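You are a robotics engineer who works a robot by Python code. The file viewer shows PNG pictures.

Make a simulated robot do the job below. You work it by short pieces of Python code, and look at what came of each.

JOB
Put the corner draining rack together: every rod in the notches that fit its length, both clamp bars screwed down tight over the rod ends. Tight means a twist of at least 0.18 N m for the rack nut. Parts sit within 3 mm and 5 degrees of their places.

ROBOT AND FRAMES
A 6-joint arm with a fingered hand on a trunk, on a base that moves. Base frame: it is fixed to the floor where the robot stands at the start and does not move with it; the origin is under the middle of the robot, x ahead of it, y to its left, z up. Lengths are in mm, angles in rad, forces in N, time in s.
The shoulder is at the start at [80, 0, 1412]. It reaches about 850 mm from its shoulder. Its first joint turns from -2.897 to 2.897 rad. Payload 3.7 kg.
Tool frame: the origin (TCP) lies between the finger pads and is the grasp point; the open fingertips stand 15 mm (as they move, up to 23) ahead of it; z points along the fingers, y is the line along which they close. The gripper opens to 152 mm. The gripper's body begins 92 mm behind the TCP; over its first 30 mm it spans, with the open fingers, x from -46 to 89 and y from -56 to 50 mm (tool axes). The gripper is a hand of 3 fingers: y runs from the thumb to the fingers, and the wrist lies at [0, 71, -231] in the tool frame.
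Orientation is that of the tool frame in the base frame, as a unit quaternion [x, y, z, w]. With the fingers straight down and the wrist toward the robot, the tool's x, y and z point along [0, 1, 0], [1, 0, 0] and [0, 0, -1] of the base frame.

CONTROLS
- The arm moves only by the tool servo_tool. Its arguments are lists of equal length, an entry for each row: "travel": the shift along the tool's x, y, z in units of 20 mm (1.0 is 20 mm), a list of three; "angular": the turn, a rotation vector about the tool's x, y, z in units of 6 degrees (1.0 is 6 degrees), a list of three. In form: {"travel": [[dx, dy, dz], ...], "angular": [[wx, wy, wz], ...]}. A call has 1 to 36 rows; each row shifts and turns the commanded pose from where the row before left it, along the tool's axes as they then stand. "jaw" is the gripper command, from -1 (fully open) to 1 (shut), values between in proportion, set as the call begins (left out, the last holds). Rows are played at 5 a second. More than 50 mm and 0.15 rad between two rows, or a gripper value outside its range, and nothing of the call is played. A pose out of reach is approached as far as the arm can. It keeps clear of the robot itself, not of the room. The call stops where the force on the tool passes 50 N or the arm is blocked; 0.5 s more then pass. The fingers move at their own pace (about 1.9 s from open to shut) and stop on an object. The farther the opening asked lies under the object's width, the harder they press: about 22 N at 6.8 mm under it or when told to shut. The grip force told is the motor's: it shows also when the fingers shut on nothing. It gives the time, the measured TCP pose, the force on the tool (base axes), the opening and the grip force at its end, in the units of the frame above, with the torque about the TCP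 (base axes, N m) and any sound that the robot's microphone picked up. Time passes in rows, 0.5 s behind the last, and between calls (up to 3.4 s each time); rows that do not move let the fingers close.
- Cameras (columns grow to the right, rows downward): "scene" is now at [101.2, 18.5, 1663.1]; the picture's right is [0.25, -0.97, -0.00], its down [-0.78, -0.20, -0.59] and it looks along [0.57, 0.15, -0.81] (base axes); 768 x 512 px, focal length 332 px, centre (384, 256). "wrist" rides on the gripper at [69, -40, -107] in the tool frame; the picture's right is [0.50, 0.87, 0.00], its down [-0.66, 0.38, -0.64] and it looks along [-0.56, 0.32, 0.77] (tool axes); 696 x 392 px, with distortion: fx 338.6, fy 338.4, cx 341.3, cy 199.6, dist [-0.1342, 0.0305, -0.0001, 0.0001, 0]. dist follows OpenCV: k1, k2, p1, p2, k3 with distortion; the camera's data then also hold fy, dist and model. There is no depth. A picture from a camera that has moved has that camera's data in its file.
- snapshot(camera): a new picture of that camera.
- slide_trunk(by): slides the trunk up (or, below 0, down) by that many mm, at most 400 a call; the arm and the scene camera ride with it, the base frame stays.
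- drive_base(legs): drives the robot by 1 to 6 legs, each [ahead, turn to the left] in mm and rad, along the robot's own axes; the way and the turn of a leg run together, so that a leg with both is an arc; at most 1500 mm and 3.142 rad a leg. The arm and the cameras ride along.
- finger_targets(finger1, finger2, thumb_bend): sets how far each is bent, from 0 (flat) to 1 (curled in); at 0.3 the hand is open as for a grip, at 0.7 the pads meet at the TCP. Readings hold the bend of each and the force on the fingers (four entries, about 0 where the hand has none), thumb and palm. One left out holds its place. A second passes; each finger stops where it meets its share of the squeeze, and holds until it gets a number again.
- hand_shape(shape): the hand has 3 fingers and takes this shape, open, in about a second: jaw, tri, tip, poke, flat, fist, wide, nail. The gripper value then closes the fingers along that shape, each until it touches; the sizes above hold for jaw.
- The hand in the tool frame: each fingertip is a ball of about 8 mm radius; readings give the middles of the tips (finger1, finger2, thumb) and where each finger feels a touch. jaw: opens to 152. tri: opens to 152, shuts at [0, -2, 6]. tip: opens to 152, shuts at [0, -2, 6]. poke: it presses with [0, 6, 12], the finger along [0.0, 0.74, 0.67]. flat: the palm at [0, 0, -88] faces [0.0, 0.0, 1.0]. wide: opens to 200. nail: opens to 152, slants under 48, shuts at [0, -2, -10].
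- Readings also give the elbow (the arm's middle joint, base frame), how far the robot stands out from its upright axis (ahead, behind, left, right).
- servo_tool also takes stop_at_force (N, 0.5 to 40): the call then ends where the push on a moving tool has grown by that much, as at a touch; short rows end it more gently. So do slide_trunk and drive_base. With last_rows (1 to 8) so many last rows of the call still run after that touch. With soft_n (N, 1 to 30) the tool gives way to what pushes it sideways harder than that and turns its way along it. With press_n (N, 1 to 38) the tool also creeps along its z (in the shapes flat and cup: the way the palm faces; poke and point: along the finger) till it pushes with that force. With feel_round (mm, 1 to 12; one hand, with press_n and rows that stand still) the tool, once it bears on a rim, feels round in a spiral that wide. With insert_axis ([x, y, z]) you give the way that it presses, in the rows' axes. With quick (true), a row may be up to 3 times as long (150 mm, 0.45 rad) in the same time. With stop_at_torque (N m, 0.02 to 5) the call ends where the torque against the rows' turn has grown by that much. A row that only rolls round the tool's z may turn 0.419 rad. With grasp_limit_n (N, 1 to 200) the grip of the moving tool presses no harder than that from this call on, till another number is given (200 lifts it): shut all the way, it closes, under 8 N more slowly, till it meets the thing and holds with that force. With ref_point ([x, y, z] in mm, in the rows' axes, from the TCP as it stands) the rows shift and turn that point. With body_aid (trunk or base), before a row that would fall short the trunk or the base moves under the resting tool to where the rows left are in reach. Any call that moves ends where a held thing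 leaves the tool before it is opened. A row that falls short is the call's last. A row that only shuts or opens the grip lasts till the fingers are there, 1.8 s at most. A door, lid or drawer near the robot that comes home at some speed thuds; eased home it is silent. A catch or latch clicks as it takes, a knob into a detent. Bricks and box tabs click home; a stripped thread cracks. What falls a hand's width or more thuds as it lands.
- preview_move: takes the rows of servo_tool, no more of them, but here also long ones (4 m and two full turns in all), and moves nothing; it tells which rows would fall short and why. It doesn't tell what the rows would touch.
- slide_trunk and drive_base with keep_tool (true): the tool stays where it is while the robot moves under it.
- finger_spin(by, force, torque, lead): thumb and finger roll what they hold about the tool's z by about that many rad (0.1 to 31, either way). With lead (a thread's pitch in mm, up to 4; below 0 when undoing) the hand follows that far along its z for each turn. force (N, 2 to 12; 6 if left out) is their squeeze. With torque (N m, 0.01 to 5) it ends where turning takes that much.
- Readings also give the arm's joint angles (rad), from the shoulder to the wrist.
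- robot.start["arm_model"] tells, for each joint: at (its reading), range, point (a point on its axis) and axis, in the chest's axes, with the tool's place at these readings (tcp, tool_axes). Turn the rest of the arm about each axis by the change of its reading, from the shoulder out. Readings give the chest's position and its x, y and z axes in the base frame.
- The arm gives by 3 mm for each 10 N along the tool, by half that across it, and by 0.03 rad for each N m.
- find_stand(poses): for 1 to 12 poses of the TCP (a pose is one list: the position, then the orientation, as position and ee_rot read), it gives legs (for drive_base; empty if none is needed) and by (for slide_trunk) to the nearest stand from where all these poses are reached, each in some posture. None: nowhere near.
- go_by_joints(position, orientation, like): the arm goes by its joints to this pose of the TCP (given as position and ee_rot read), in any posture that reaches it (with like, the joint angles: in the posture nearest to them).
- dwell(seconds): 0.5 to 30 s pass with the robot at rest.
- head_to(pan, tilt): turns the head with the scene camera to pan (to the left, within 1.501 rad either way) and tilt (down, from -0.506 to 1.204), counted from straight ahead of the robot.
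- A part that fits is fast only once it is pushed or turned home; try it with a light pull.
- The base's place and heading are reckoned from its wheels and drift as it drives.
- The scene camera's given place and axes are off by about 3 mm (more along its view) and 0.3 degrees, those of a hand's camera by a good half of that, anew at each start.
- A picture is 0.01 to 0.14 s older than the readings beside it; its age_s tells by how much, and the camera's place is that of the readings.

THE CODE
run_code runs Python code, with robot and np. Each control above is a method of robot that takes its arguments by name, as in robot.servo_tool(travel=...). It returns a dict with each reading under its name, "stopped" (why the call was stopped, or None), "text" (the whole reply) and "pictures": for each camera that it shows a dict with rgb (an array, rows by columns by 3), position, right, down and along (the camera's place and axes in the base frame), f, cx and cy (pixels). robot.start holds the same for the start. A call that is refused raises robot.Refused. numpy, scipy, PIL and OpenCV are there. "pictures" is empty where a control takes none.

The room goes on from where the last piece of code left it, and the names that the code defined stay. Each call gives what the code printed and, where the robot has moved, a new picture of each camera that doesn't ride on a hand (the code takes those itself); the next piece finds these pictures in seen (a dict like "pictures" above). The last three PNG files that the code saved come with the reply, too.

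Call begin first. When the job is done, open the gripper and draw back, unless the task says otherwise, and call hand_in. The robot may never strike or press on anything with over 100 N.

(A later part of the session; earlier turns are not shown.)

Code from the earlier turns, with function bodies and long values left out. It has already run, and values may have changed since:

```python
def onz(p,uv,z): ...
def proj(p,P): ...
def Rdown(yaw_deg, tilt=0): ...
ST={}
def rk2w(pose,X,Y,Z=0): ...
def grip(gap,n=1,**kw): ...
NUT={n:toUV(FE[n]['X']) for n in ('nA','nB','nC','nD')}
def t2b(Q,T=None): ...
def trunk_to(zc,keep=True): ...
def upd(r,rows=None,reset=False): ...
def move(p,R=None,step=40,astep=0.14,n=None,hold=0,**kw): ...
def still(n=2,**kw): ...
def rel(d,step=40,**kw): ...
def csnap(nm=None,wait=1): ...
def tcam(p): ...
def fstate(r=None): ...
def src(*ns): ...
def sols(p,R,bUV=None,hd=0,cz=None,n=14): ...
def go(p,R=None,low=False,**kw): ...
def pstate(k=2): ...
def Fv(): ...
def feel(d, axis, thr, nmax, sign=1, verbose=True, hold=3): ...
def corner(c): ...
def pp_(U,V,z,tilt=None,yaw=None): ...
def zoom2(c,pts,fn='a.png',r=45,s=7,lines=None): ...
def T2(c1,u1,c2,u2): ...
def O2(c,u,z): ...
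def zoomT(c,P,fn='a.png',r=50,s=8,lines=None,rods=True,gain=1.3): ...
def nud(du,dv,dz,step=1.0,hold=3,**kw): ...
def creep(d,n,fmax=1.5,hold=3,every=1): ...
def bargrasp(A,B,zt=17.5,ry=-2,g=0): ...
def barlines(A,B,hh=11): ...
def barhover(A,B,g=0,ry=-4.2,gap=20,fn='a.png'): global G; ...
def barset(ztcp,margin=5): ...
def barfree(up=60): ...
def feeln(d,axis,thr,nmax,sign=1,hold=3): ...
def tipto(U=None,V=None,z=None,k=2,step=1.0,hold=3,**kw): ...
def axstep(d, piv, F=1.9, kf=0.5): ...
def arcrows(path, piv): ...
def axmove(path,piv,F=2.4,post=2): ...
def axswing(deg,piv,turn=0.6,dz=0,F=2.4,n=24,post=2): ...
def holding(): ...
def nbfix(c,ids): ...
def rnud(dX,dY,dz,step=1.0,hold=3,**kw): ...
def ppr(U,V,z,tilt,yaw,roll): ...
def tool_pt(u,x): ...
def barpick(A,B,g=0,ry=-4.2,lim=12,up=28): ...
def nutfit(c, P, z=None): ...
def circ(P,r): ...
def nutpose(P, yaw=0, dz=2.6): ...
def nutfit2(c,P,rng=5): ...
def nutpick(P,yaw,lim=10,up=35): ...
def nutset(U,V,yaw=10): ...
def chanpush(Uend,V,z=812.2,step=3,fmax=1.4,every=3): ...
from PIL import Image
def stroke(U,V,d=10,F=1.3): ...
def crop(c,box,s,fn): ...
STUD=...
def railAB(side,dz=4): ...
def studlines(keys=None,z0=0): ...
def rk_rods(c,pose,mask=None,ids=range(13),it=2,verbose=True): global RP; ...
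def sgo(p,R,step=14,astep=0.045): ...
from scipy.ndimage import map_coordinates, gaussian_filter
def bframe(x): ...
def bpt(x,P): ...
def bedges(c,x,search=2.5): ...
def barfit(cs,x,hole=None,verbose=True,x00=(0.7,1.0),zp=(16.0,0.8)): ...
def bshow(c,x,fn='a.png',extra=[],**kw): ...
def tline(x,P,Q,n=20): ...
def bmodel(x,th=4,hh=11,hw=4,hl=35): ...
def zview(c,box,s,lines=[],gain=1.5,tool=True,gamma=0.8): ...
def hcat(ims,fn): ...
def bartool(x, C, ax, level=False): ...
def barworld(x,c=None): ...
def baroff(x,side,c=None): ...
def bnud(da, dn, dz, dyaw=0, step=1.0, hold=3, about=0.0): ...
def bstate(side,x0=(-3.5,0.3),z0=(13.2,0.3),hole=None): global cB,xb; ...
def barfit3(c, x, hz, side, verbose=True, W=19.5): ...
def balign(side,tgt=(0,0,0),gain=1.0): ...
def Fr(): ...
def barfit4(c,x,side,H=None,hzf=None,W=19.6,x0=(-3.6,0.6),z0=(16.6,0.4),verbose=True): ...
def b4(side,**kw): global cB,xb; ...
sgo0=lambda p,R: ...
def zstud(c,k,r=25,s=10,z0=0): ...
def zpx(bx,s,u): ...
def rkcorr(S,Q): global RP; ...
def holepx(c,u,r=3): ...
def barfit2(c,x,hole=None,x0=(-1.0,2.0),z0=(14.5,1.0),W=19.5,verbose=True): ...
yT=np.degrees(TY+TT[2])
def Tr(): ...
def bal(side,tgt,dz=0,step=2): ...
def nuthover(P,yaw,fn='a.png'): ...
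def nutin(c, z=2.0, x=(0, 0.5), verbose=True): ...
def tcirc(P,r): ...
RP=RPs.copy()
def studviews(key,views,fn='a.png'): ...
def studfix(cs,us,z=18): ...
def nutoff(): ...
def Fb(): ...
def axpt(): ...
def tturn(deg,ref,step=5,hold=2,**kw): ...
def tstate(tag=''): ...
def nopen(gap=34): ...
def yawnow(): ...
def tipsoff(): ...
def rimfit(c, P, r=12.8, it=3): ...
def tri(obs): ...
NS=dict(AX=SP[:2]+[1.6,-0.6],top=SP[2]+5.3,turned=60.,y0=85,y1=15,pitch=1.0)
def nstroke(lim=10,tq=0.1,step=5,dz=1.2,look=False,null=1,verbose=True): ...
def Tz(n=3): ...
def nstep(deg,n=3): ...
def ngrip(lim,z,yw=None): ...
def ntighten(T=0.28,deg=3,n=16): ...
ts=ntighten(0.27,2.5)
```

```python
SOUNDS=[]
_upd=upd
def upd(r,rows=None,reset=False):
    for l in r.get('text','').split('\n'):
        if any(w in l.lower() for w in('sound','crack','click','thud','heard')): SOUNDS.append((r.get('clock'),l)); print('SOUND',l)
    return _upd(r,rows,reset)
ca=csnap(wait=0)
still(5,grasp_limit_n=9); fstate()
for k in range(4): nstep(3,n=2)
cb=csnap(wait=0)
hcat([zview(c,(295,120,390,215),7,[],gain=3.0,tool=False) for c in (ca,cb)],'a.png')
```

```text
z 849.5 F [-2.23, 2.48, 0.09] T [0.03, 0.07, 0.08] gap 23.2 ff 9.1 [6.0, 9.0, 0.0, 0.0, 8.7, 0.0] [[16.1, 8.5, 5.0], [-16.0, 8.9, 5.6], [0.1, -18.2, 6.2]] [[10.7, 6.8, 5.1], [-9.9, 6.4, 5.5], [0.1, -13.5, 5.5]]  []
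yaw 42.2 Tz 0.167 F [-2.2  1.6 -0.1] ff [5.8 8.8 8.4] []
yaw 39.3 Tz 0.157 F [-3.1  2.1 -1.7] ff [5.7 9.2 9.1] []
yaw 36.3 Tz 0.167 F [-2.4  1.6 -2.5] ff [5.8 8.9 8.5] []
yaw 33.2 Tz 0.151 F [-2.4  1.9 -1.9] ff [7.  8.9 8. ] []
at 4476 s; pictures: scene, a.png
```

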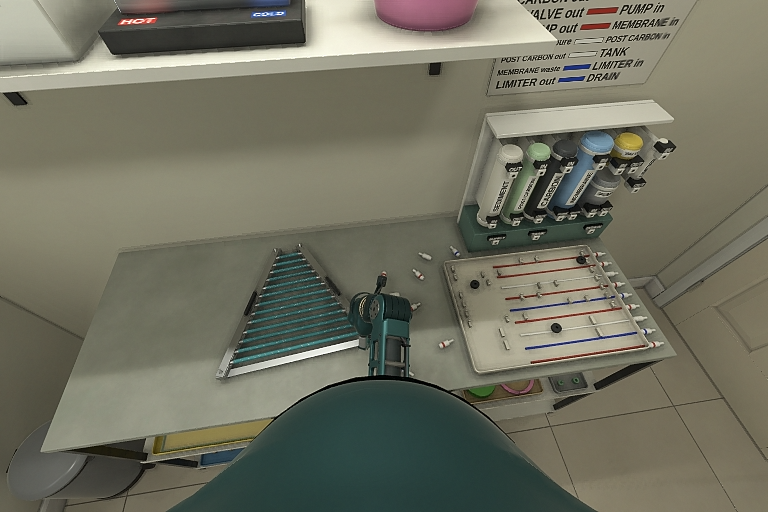

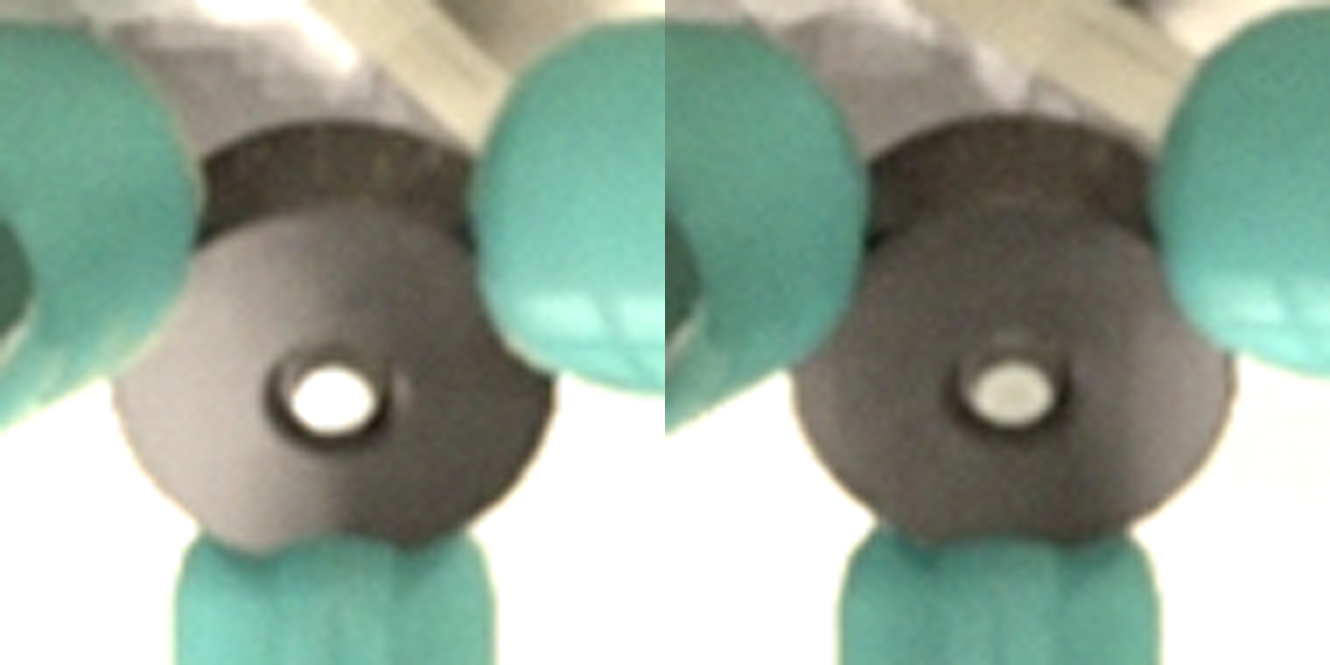

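```python
for k in range(6): nstep(3,n=2)
ngrip(9,848.8); print(Tz())
for k in range(20): nstep(3,n=2)
fstate(); print(SOUNDS)
```

```text
yaw 30.0 Tz 0.151 F [-0.8  1.5 -2.3] ff [7.3 8.3 8. ] []
yaw 27.2 Tz 0.121 F [-0.9  2.9 -0. ] ff [6.7 8.3 6.8] []
yaw 24.3 Tz 0.072 F [-0.2  1.2  0.5] ff [7.  8.9 8. ] []
yaw 21.0 Tz 0.061 F [0.2 1.  0.8] ff [7.  7.9 7.8] []
yaw 18.2 Tz 0.055 F [-0.7  0.2 -0.1] ff [7.1 7.6 7.2] []
yaw 15.2 Tz 0.096 F [-0.8  1.7  0.6] ff [6.6 7.8 7.2] []
z 848.4 F [0.05, -0.34, 0.08] T [0.01, -0.03, -0.04] gap 21.9 ff 8.9 [8.5, 7.8, 0.1, 0.0, 7.9, 0.0] [[16.3, 9.3, 5.8], [-15.9, 8.6, 5.9], [0.7, -19.5, 6.7]] [[12.1, 5.4, 5.9], [-11.9, 7.6, 5.2], [-0.9, -13.0, 6.6]]  []
-0.01942813557645021
yaw 81.8 Tz -0.012 F [ 0.9 -0.8  0.4] ff [8.8 7.  7.9] []
yaw 78.9 Tz 0.061 F [ 1.3 -1.2 -0.3] ff [7.8 7.7 6.9] []
yaw 76.0 Tz 0.069 F [ 1.3 -1.4  0.1] ff [8.8 7.  7.2] []
yaw 73.1 Tz 0.099 F [ 1.1 -1.8 -0. ] ff [9.  8.1 6.4] []
yaw 70.1 Tz 0.12 F [-0.4 -0.4 -0.1] ff [8.1 8.4 7.6] []
yaw 67.1 Tz 0.127 F [ 0.3 -2.6  0. ] ff [9.4 8.7 6.6] []
yaw 64.1 Tz 0.166 F [ 0.5 -1.   0.2] ff [8.7 8.4 7.6] []
yaw 61.2 Tz 0.118 F [ 0.6 -1.2 -0. ] ff [9.3 7.4 7.7] []
yaw 58.3 Tz 0.16 F [ 0.8 -0.8  0.1] ff [8.9 8.3 7.9] []
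yaw 55.3 Tz 0.196 F [-0.1 -1.1 -0.1] ff [9.1 8.7 8.2] []
yaw 52.3 Tz 0.194 F [ 0.8 -0.3  0.1] ff [8.4 8.4 8.8] []
yaw 49.3 Tz 0.191 F [-0.1 -0.1 -0.1] ff [9.1 7.7 9.3] []
yaw 46.2 Tz 0.166 F [-0.6 -0.1 -0.2] ff [9.3 7.6 9.1] []
yaw 43.2 Tz 0.094 F [-0.3  0.1 -0.2] ff [8.9 6.7 8.7] []
yaw 40.1 Tz 0.08 F [ 0.3 -0.2 -0.3] ff [8.8 6.3 8.2] []
yaw 37.2 Tz 0.065 F [ 0.9 -1.1 -0.1] ff [8.4 6.7 7.8] []
yaw 34.1 Tz 0.1 F [ 0.7 -0.5  0.1] ff [8.1 7.  8.1] []
yaw 31.1 Tz 0.075 F [ 0.6 -0.1  0. ] ff [7.9 7.2 8. ] []
yaw 28.1 Tz 0.144 F [ 2.1 -0.2  0.2] ff [8.2 7.6 8.7] []
yaw 25.2 Tz 0.124 F [ 1.8 -0.1  0. ] ff [8.4 6.8 9. ] []
z 849.4 F [2.16, 0.0, 0.33] T [-0.02, 0.01, 0.12] gap 21.7 ff 9.2 [8.4, 6.8, 0.0, 0.0, 9.0, 0.0] [[16.5, 8.6, 6.3], [-14.6, 9.2, 5.8], [0.0, -19.0, 6.5]] [[11.0, 6.6, 6.2], [-11.0, 5.7, 6.0], [-0.9, -12.7, 5.6]]  []
[]
at 4545 s; pictures: scene
```

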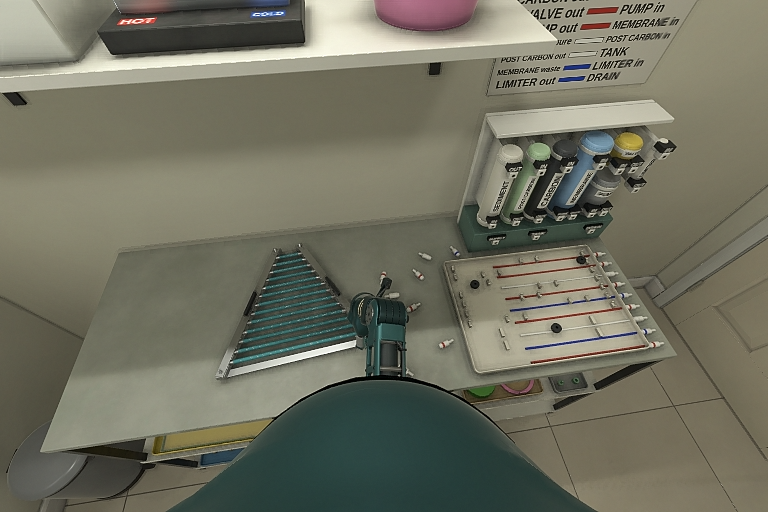

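```python
def nlook(yw=60,dz=8,n=6,off=(-14,8)):
    if ST['r']['finger_force']>1: nopen(44)
    else: grip(44)
    R=Rdown(yT+yw,0); p0=np.r_[NS['AX'],NS['top']+22]; move(np.r_[ST['p'][:2],p0[2]],ST['R'],step=10)
    p=np.r_[NS['AX'],NS['top']+22]-R@np.array([off[0],off[1],0]); move(p,R,astep=0.15,hold=3); move(p,R,hold=3)
    cs=[csnap(wait=1) for k in range(n)]; c=dict(cs[-1]); c['rgb']=np.mean([x['rgb'].astype(float) for x in cs],0); return c
def unroll(c,P,r=13,zs=(-1,-9)):
    a0=np.arctan2(*(c['position']-P)[[1,0]]); a=np.radians(np.arange(np.round(np.degrees(a0)/10)*10-70,np.round(np.degrees(a0)/10)*10+70,0.25)); z=np.linspace(zs[0],zs[1],60)
    Q=P+np.stack([r*np.cos(a)[None,:]+0*z[:,None],r*np.sin(a)[None,:]+0*z[:,None],z[:,None]+0*a[None,:]],-1); u=proj(c,Q)
    return map_coordinates(c['rgb'].mean(2),[u[...,1],u[...,0]],order=3)
cA=nlook(); PA,_,_=rimfit(cA,np.r_[NS['AX'],845.8])
move(np.r_[NS['AX'],NS['top']+22],ST['R'],hold=1); ngrip(9,848.8)
ref=(ST['R'].T@(np.r_[NS['AX'],ST['p'][2]]-ST['p'])); tturn(25,ref,step=2.5); print(Tz(1))
cB_=nlook(); PB,_,_=rimfit(cB_,np.r_[NS['AX'],845.8])
uA,uB=unroll(cA,PA),unroll(cB_,PB)
im=np.vstack([uA,uB]); im=np.clip((im-im.mean())/im.std()*45+128,0,255).astype(np.uint8); Image.fromarray(im).resize((1120,240)).save('b.png')
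u=proj(cA,PA); bx=(int(u[0])-40,int(u[1])-45,int(u[0])+40,int(u[1])+35)
hcat([zview(c,bx,8,[],gain=3.0,tool=False) for c in (cA,cB_)],'a.png')
```

```text
z 849.2 F [0.54, 0.93, -0.35] T [-0.01, -0.03, 0.01] gap 19.9 ff 6.5 [6.3, 5.2, 0.1, 0.0, 7.0, 0.0] [[15.5, 9.3, 6.7], [-16.4, 9.0, 5.5], [0.1, -19.2, 6.4]] [[9.7, 5.7, 6.0], [-12.1, 6.7, 6.6], [0.3, -13.2, 5.5]]  []
0.11048939391002757
at 4572 s; pictures: scene, b.png, a.png
```

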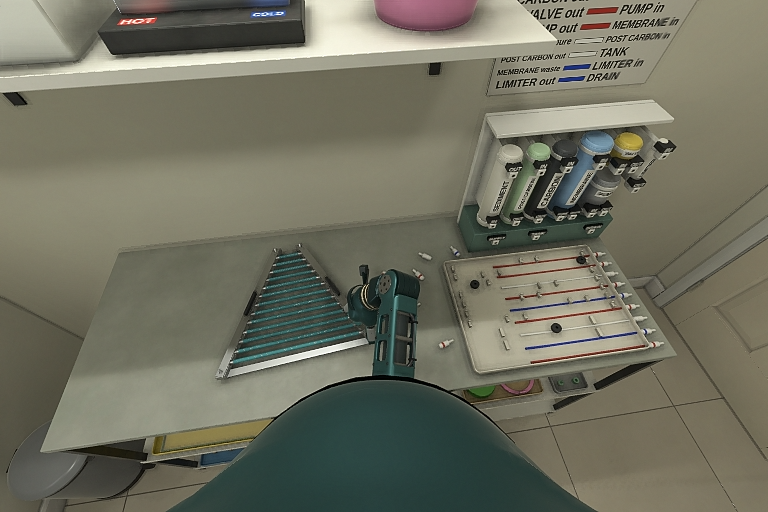

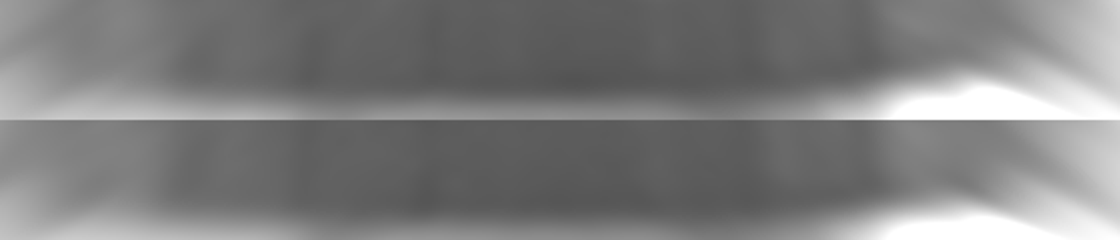

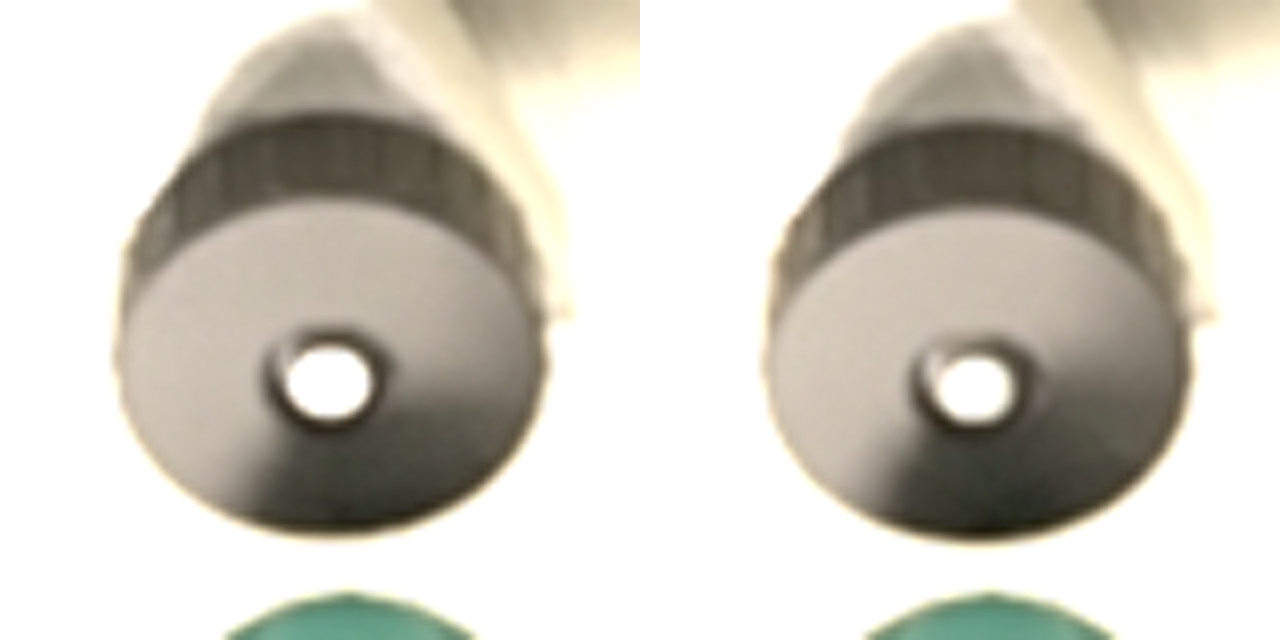

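```python
def prof(c):
    P,_,_=rimfit(c,np.r_[NS['AX'],NS.get('ztop',845.8)]); u=unroll(c,P,zs=(-1.5,-6.5)); u=u-gaussian_filter(u,(0,25)); return u
US=[prof(cA),prof(cB_)]
for deg in (14,44):
    move(np.r_[NS['AX'],NS['top']+22],ST['R'],hold=1); ngrip(9,848.8); still(5)
    ref=(ST['R'].T@(np.r_[NS['AX'],ST['p'][2]]-ST['p'])); tt=[]
    for k in range(2): tturn(deg/2,ref,step=2.5); tt.append(round(Tz(1),2))
    print(deg,tt); US.append(prof(nlook()))
def shift(a,b):
    a=a.mean(0)[90:-90]; bb=b.mean(0); sc=[np.corrcoef(a,bb[90+s:len(bb)-90+s])[0,1] for s in range(-36,37)]; return (np.argmax(sc)-36)*0.25,round(max(sc),2)
print([shift(US[0],u) for u in US[1:]])
im=np.vstack(US); im=np.clip(im/im[:,90:-90].std()*40+128,0,255).astype(np.uint8); Image.fromarray(im).resize((1120,480)).save('b.png')
```

```text
z 849.3 F [-0.51, 0.17, -0.16] T [0.01, 0.02, 0.0] gap 23.9 ff 9.0 [7.5, 7.4, 0.1, 0.0, 7.6, 0.1] [[15.8, 8.9, 4.7], [-15.4, 8.5, 6.2], [0.0, -18.8, 5.1]] [[10.9, 6.7, 5.2], [-10.8, 6.5, 5.9], [0.3, -13.1, 4.4]]  []
14 [0.19, 0.12]
z 848.9 F [-0.6, -0.54, 0.17] T [0.0, 0.01, -0.01] gap 21.3 ff 6.3 [5.7, 6.3, 0.0, 0.0, 5.7, 0.0] [[15.4, 8.4, 6.2], [-15.6, 9.3, 6.6], [-0.1, -19.7, 6.2]] [[11.1, 7.3, 5.8], [-10.6, 7.0, 5.8], [0.7, -13.5, 5.9]]  []
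44 [0.01, 0.13]
[(np.float64(-0.25), np.float64(0.95)), (np.float64(-1.25), np.float64(0.94)), (np.float64(-2.5), np.float64(0.83))]
at 4619 s; pictures: scene, b.png
```

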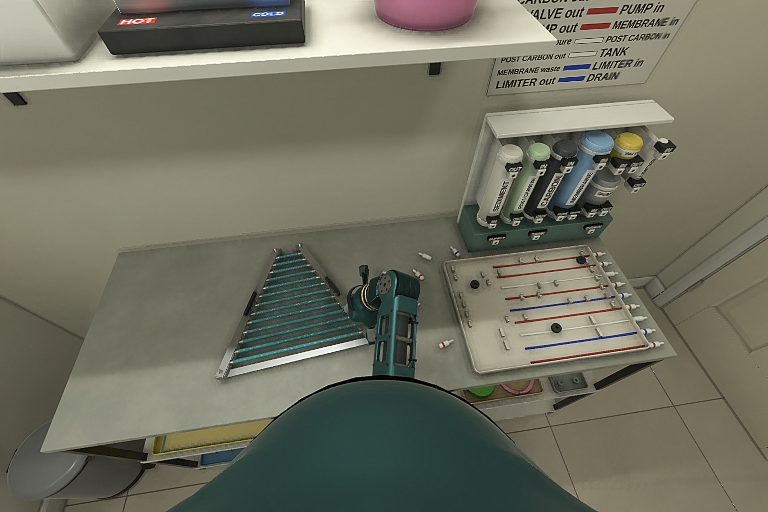

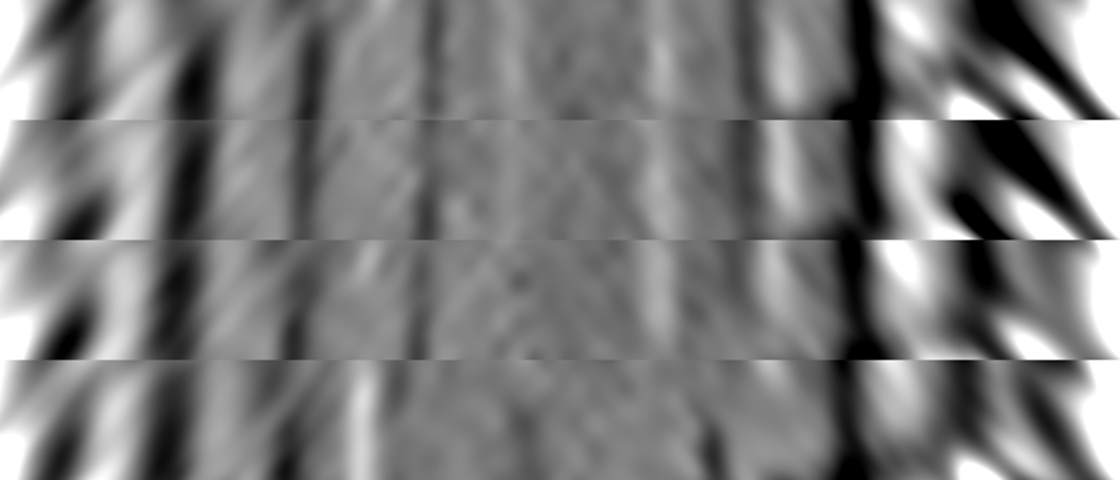

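```python
def avgsnap(n=4):
    cs=[csnap(wait=0) for k in range(n)]; c=dict(cs[-1]); c['rgb']=np.mean([x['rgb'].astype(float) for x in cs],0); return c
def prof_tool(c,C):
    # knurl strip in the tool frame; C: the nut top's centre in the tool frame
    tc=tcam(c); a=np.radians(np.arange(-30-32,-30+32,0.25)); z=np.linspace(1.5,7.5,40)
    Q=C+np.stack([13*np.cos(a)[None,:]+0*z[:,None],13*np.sin(a)[None,:]+0*z[:,None],z[:,None]+0*a[None,:]],-1); u=proj(tc,Q)
    v=map_coordinates(c['rgb'].mean(2),[u[...,1],u[...,0]],order=3); return v-gaussian_filter(v,(0,25))
def studspot(c,z):
    g=c['rgb'].min(2)[160:200,322:362].astype(float); w=np.clip(g-0.6*g.max(),0,None); Y,X=np.mgrid[160:200,322:362]; u=np.array([(w*X).sum(),(w*Y).sum()])/w.sum()
    return onz(tcam(c),u,z)
move(np.r_[NS['AX'],NS['top']+22],ST['R'],hold=1); ngrip(22,848.8); still(6); fstate()
LOG=[]
def logstep():
    c=avgsnap(); P,_,_=rimfit(c,np.r_[NS['AX'],845.8],it=2); LOG.append((yawnow(),Tz(1),prof_tool(c,c['tR'].T@(P-c['tp'])),c))
logstep()
for k in range(14):
    ref=(ST['R'].T@(np.r_[NS['AX'],ST['p'][2]]-ST['p'])); tturn(2,ref,step=2,hold=1); t0=ST['r']['ft_torque'][2]; logstep(); print(round(LOG[-1][0],1),t0,round(LOG[-1][1],3),Fb().round(1))
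    if LOG[-1][1]>0.3: break
fstate()
im=np.vstack([l[2] for l in LOG]); im=np.clip(im/im[:,40:-40].std()*45+128,0,255).astype(np.uint8); Image.fromarray(im).resize((768,im.shape[0])).save('b.png')
```

```text
z 848.7 F [0.99, -0.41, -0.16] T [-0.04, -0.02, 0.01] gap 22.1 ff 15.7 [15.1, 13.4, 0.0, 0.0, 13.5, 0.0] [[15.3, 8.7, 5.8], [-14.6, 8.6, 5.5], [0.5, -17.7, 5.0]] [[11.0, 5.7, 5.6], [-10.5, 6.3, 5.0], [-0.2, -13.0, 5.3]]  []
z 848.5 F [0.72, -0.31, -0.08] T [-0.04, -0.1, 0.03] gap 22.0 ff 15.3 [14.4, 13.4, 0.0, 0.1, 13.4, 0.0] [[15.3, 8.7, 5.8], [-14.6, 8.6, 5.5], [0.5, -17.7, 5.0]] [[11.4, 6.2, 5.9], [-11.4, 6.7, 4.6], [-0.4, -12.8, 4.3]]  []
83.0 0.11 0.07 [0.1 0.3 0. ]
81.1 0.19 0.171 [-0.7  0.1  0.4]
79.3 0.22 0.22 [-0.6 -0.1  0.2]
77.3 0.29 0.251 [-1.  -0.3  0.4]
75.5 0.32 0.3 [-0.4 -0.2  0.3]
z 847.9 F [-0.44, -0.2, 0.32] T [-0.03, -0.03, 0.3] gap 23.1 ff 22.5 [21.0, 20.4, 0.0, 0.0, 19.5, 0.1] [[15.3, 8.7, 5.8], [-14.8, 9.2, 5.6], [0.5, -17.7, 5.0]] [[10.0, 7.3, 6.1], [-10.4, 6.1, 5.4], [0.5, -12.7, 5.4]]  []
at 4645 s; pictures: scene, b.png
```

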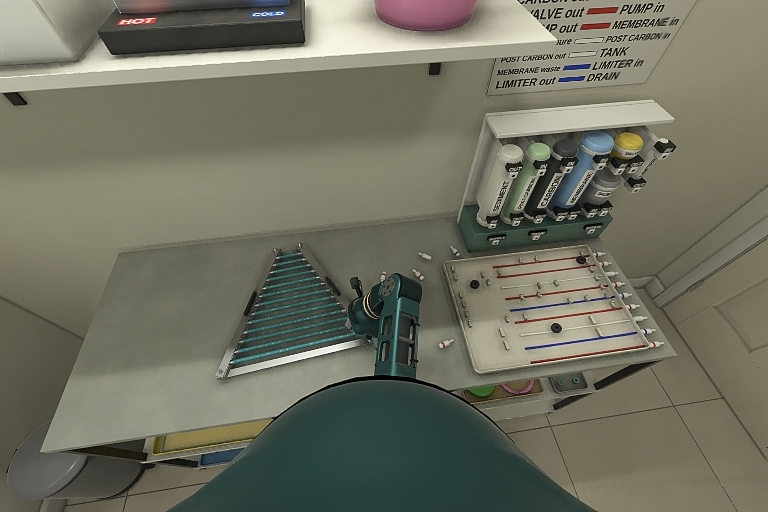

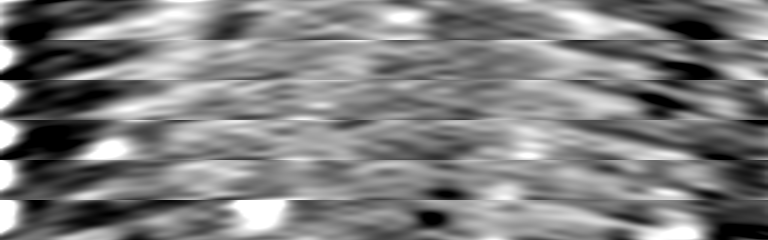

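```python
US.append(prof(nlook())); print(shift(US[-2],US[-1]),SOUNDS)
TIGHT={'RN':0.30}
rel([0,0,40],step=12); go(t2b([690,250,905]),Rdown(yT+30,0),step=25); trunk_to(1300)
go(t2b([740,90,905]),Rdown(yT+15,0),step=25)
Q,c=nuthover(t2b(NUT['nA']),15); fstate()
```

```text
(np.float64(-2.5), np.float64(0.82)) []
Traceback (most recent call last):
  File "code9", line 9, in reach
    return ik(A.T@(np.array(p)-c),A.T@R,curq() if q0 is None else q0)
  File "code4", line 22, in ik
    s=least_squares(f,np.clip(np.array(q0)[IDX],lo+1e-3,hi-1e-3),bounds=(lo,hi))
  File "code4", line 19, in f
    q=np.zeros(7);q[IDX]=x;P,Rr=fk(q)
                                ~~^^^
  File "code4", line 12, in fk
    Ri=Rot.from_rotvec(AX[i]/np.linalg.norm(AX[i])*(q[i]-AT[i])).as_matrix()
       ~~~~~~~~~~~~~~~^^^^^^^^^^^^^^^^^^^^^^^^^^^^^^^^^^^^^^^^^^
ValueError: Expected `rot_vec` to have shape (3,) or (N, 3), got ()
at 4654 s; pictures: scene
```

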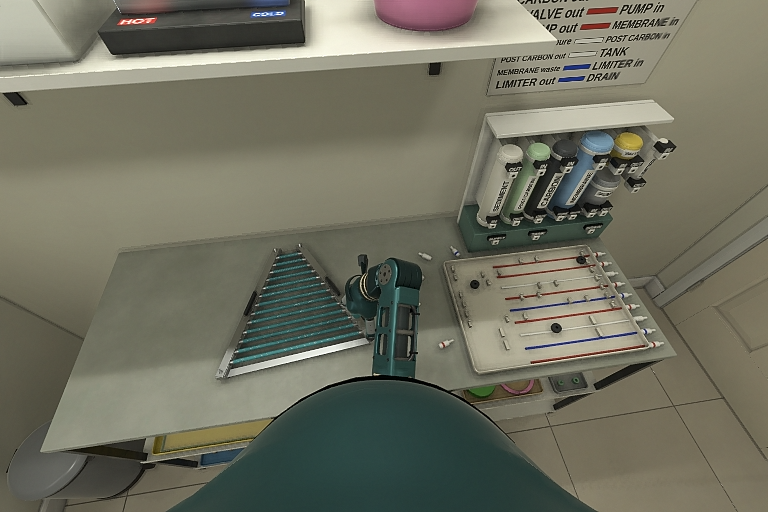

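```python
AX=np.array(robot.start['arm_model']['axis'],float); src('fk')
print(sols(ST['p'],ST['R']),ST['r']['joint angles'])
go(t2b([690,250,905]),Rdown(yT+30,0),step=25); trunk_to(1300)
go(t2b([740,90,905]),Rdown(yT+15,0),step=25)
Q,c=nuthover(t2b(NUT['nA']),15); fstate()
```

```text
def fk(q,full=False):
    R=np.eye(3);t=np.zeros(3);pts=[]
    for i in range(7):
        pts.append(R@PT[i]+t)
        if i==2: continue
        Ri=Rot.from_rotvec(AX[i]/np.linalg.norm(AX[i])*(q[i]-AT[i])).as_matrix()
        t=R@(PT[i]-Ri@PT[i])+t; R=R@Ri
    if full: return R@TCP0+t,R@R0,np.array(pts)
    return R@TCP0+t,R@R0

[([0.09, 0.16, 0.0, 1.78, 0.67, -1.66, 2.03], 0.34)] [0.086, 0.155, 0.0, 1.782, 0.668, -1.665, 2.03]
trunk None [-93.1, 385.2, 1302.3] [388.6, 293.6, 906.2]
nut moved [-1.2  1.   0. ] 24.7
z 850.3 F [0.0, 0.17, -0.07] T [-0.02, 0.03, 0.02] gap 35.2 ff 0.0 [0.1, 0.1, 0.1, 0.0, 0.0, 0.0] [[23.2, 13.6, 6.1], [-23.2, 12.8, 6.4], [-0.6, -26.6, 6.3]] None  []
at 4665 s; pictures: scene, a.png
```

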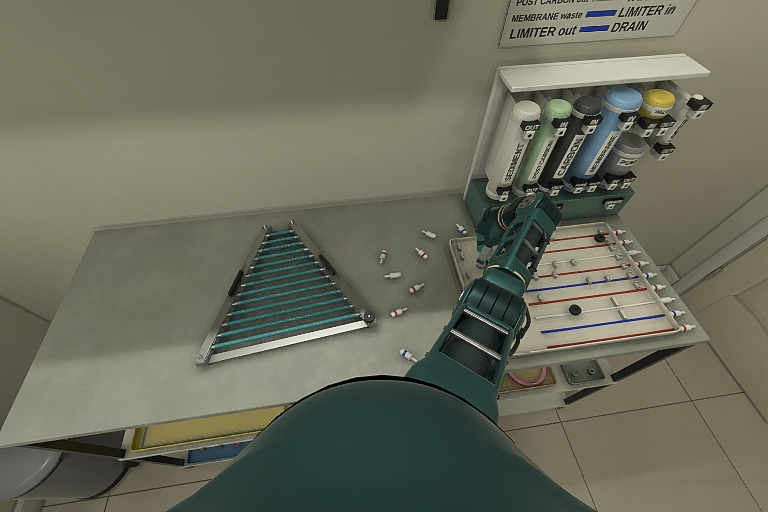

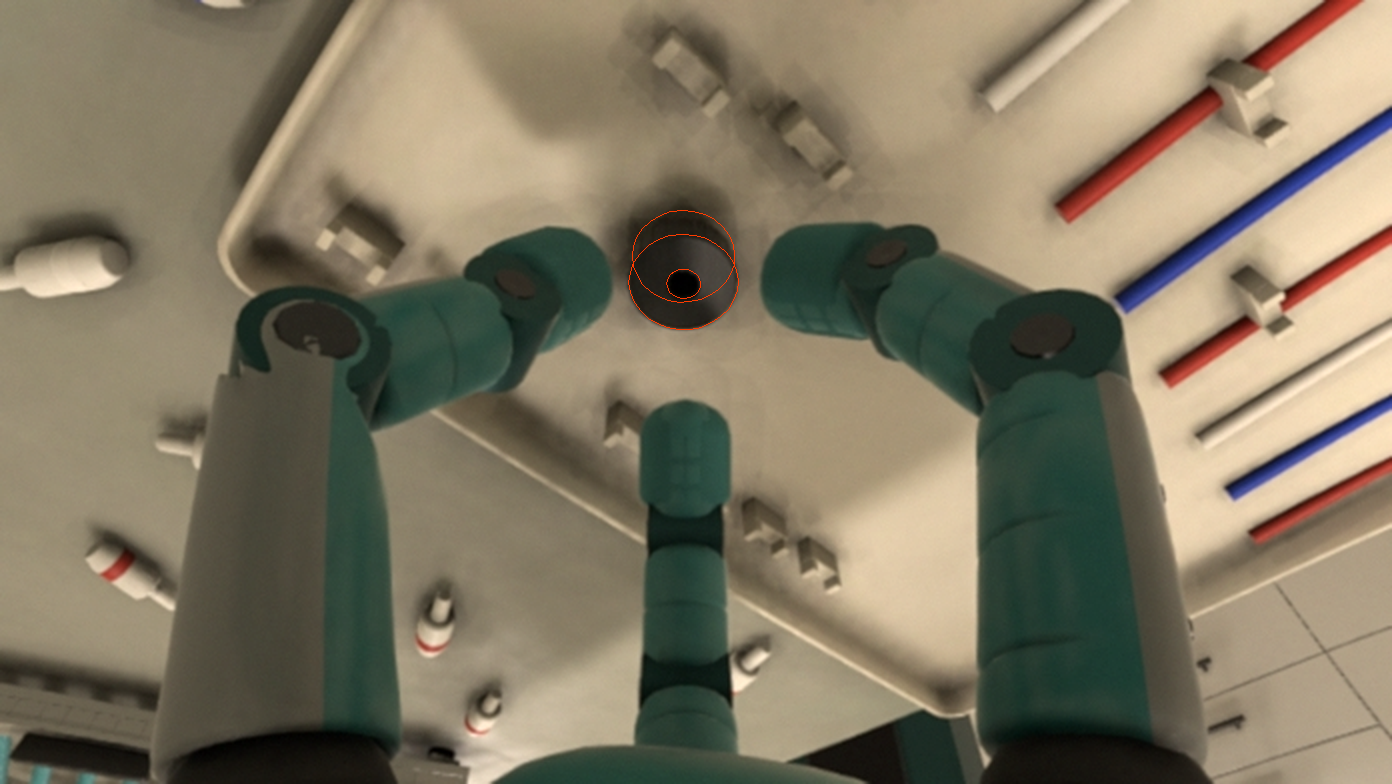

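```python
ok=nutpick(Q+[0.6,-0.5,0.5],15,lim=10,up=35); print(ok); assert ok; NUT.pop('nA',None)
c=csnap(wait=1); NI=nutin(c,0.3); P,r_,n=rimfit(c,ST['p']+ST['R']@NI); print(ST['R'].T@(P-ST['p']),r_,tipsoff())
rel([0,0,900-ST['p'][2]],step=12); go(t2b([690,250,900]),Rdown(yT+30,0),step=25); trunk_to(1380)
S=rk2w(RP,*STUD['LN'])
print([(yw,[max([s[1] for s in sols(S+[0,0,h],Rdown(yT+yw,0),n=5)] or [None]) for h in (3,45)]) for yw in (50,60,90,130,140)])
go(t2b([660,500,900]),Rdown(yT+60,0),step=25); go(S+[0,0,55],Rdown(yT+95,0),step=25)
cs=studviews('LN',[(95,(28,-16,26)),(62,(6,-3,40)),(125,(6,-3,40))])
```

```text
z 820.3 F [-1.9, 1.06, 1.92] T [-0.1, 0.01, -0.03] gap 35.8 ff 0.0 [2.7, 0.0, 0.0, 0.0, 0.0, 0.1] [[23.2, 13.6, 6.1], [-23.2, 12.8, 6.4], [-0.6, -26.6, 6.3]] [[38.3, 16.4, 1.0], None, None]  []
dz [-0.2  0.  -0.4]
z 820.7 F [0.15, -0.45, -0.09] T [0.01, 0.01, 0.02] gap 22.8 ff 10.0 [8.4, 8.6, 0.0, 0.0, 8.1, 0.0] [[17.4, 9.6, 5.9], [-15.8, 9.1, 4.9], [0.2, -17.8, 7.0]] [[11.7, 5.9, 5.6], [-10.1, 6.9, 5.5], [-1.6, -12.2, 4.8]]  []
z 855.1 F [-0.03, 0.18, -0.18] T [-0.01, 0.01, 0.02] gap 22.8 ff 9.8 [8.4, 8.7, 0.0, 0.0, 8.2, 0.1] [[17.4, 9.6, 5.9], [-15.8, 9.1, 4.9], [0.2, -17.8, 7.0]] [[12.0, 5.8, 6.1], [-10.1, 7.1, 5.8], [-0.8, -12.6, 4.5]]  []
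True
nut in hand [0.6 1.6 0.3] 23.5
[0.8599753  1.21136897 0.29917838] 12.820045809200138 [0.58449227 1.04146667]
trunk None [-94.1, 384.1, 1380.3] [386.2, 294.4, 898.3]
[(50, [None, None]), (60, [0.13, 0.1]), (90, [0.76, 0.64]), (130, [0.43, 0.3]), (140, [0.35, 0.22])]
[339.4  74.4] (311, 46, 367, 102)
[344.1 119.7] (316, 91, 372, 147)
[340.3 119.8] (312, 91, 368, 147)
at 4701 s; pictures: scene, a.png
```

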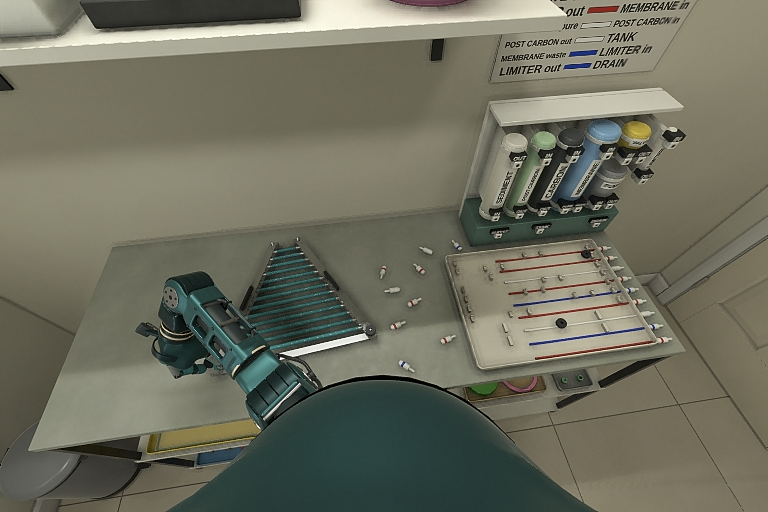

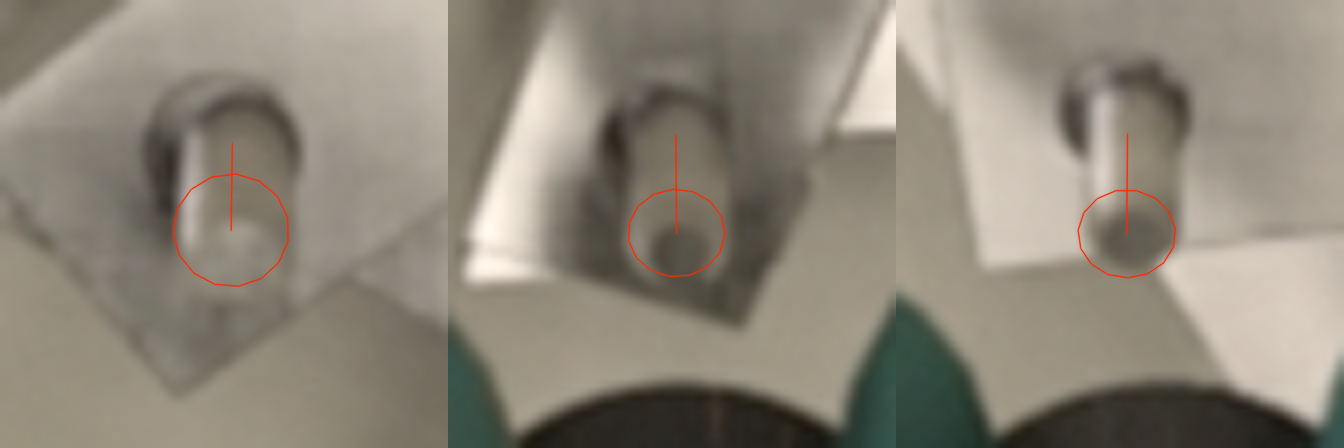

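```python
SP=studfix(cs,[(236,252),(231,252),(235,235)],z=19.5); NI=np.array([0.8,1.25,0.3])
def nutdown(yw):
    R=Rdown(yT+yw,0); p=SP-R@NI
    move(p+[0,0,22],R,step=5,hold=3); move(p+[0,0,17],R,step=2,hold=3); print(nutoff())
    E=np.zeros(2)
    for k in range(24):
        F=Fb()
        if np.linalg.norm(F[:2])>0.7: E+=0.25*F[:2]
        e=(E-nutoff()[:2])*0.5+(0.12*F[:2] if np.linalg.norm(F[:2])>0.7 else 0); rel([e[0],e[1],-0.9 if np.linalg.norm(F[:2])<2 else -0.2],hold=3)
        if k%3==2 or np.linalg.norm(Fb())>1: print(nutoff(),Fb())
        if Fb()[2]>1.3: break
    c=csnap(wait=0); zview(c,(280,110,400,230),6,[tcirc(NI,13),tcirc(NI,4)],gain=1.8).save('a.png'); fstate(); return E
E=nutdown(135); print(E)
```

```text
[[-320.8, 187.5, 19.5], [-320.9, 187.9, 19.5], [-319.8, 188.4, 19.5]] tri [-320.5  187.9   19.4]
[-0.2 -0.4 16.9]
[ 0.3 -0.2 14. ] [-0.1  -0.05 -0.44]
[ 0.3 -0.4 10.9] [-0.09 -0.04 -0.05]
[0.  0.1 9.7] [ 1.09 -0.08  0.24]
[ 0.1 -0.3  9.2] [ 0.58 -0.02 -0.05]
[ 0.3 -0.5  7.3] [ 1.83 -1.18  0.52]
[ 0.7 -0.7  7. ] [ 1.15 -0.76  0.22]
[ 1.2 -0.4  3.8] [ 1.68 -1.11 -0.3 ]
[ 1.4 -0.8  3.5] [1.04 1.15 2.27]
z 850.2 F [1.04, 1.15, 2.27] T [0.02, 0.03, 0.03] gap 21.4 ff 10.4 [9.7, 8.1, 0.0, 0.0, 9.7, 0.1] [[17.1, 9.7, 6.1], [-16.6, 9.1, 6.2], [-0.3, -17.7, 5.7]] [[12.6, 6.9, 5.5], [-9.7, 6.2, 5.9], [-0.4, -12.6, 5.8]]  []
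[ 1.61   -0.8725]
at 4726 s; pictures: scene, a.png
```

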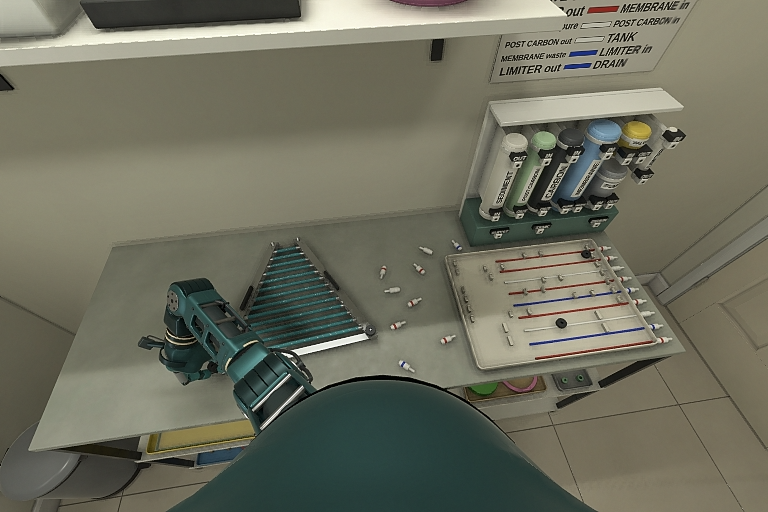

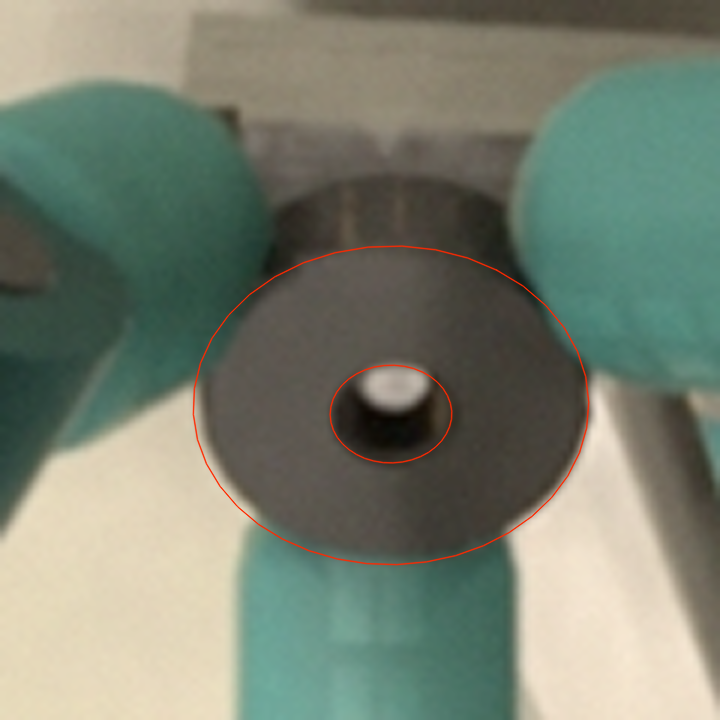

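```python
def nutstart(deg=66):
    for k in range(3):
        F=Fb()*[1,1,0]
        if np.linalg.norm(F)>1.5: rel(0.2*F,hold=2)
        tturn(deg/3,NI,step=4,press_n=2); tstate()
    z0=ST['p'][2]
    for k in range(5):
        F=Fb(); rel([0.2*F[0],0.2*F[1],0.6],hold=3); tstate()
        if Fb()[2]<-1.2: break
    ok=Fb()[2]<-1.2
    if ok: rel([0,0,-0.6],hold=3)
    else: rel([0,0,z0-ST['p'][2]],step=1,hold=3)
    return ok
def nutcentre(yws,top,fn='a.png'):
    A0=axpt()[:2]; nopen(34); o=[]
    for yw in yws:
        move(np.r_[A0,top+2.5],Rdown(yT+yw,0),astep=0.15,hold=3); c=csnap(wait=0); P,r_,n=rimfit(c,np.r_[A0,top]); o.append((c,P)); print(yw,(P-SP).round(2),round(r_,2),n)
    T=tri(o); print('tri',(T-SP).round(2),T[2].round(1),'held',(A0-SP[:2]).round(2))
    hcat([zview(c,(285,115,400,225),4,[circ(P,12.8)],gain=1.8,tool=False) for c,P in o],fn); return np.mean([P for c,P in o],0),T
ok=nutstart(69); print(ok)
if ok: Pm,Tm=nutcentre((66,100,135),850.2)
```

```text
ax [ 1.2 -0.7  3.2] yaw 112.2 F [0.21, -0.29, 1.66] T [0.01, 0.0, -0.02] ff [9.1, 9.0, 0.1, 0.0, 9.4, 0.0]  []
 ax [ 0.8 -0.   4.7] yaw 89.1 F [0.7, -1.24, 1.9] T [0.01, -0.01, 0.03] ff [9.7, 8.7, 0.0, 0.0, 9.3, 0.0]  []
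 ax [-0.1 -0.3  4.1] yaw 66.1 F [-0.09, -2.3, 2.21] T [-0.05, 0.01, 0.02] ff [9.8, 8.8, 0.1, 0.0, 8.3, 0.0]  []
 ax [-0.  -0.7  4.6] yaw 66.1 F [0.39, -1.06, 0.68] T [0.01, 0.0, 0.01] ff [9.2, 8.5, 0.1, 0.1, 8.2, 0.0]  []
 ax [ 0.  -0.9  5.2] yaw 66.1 F [0.23, -1.31, 0.69] T [-0.01, -0.01, 0.0] ff [9.3, 8.5, 0.0, 0.1, 8.2, 0.0]  []
 ax [ 0.  -0.9  5.1] yaw 66.2 F [0.03, -0.83, 0.16] T [-0.04, -0.01, 0.04] ff [9.6, 8.5, 0.1, 0.0, 8.3, 0.0]  []
 ax [ 0.4 -1.1  5. ] yaw 66.2 F [0.45, 0.91, -1.44] T [0.01, 0.0, -0.01] ff [9.4, 8.3, 0.0, 0.0, 8.9, 0.1]  []
True
66 [0.99 0.22 3.83] 12.77 23
100 [-0.02 -0.04  3.83] 12.91 25
135 [0.97 1.65 3.83] 12.77 24
tri [0.4  0.27 3.14] 849.5 held [ 0.7  -1.05]
at 4747 s; pictures: scene, a.png
```

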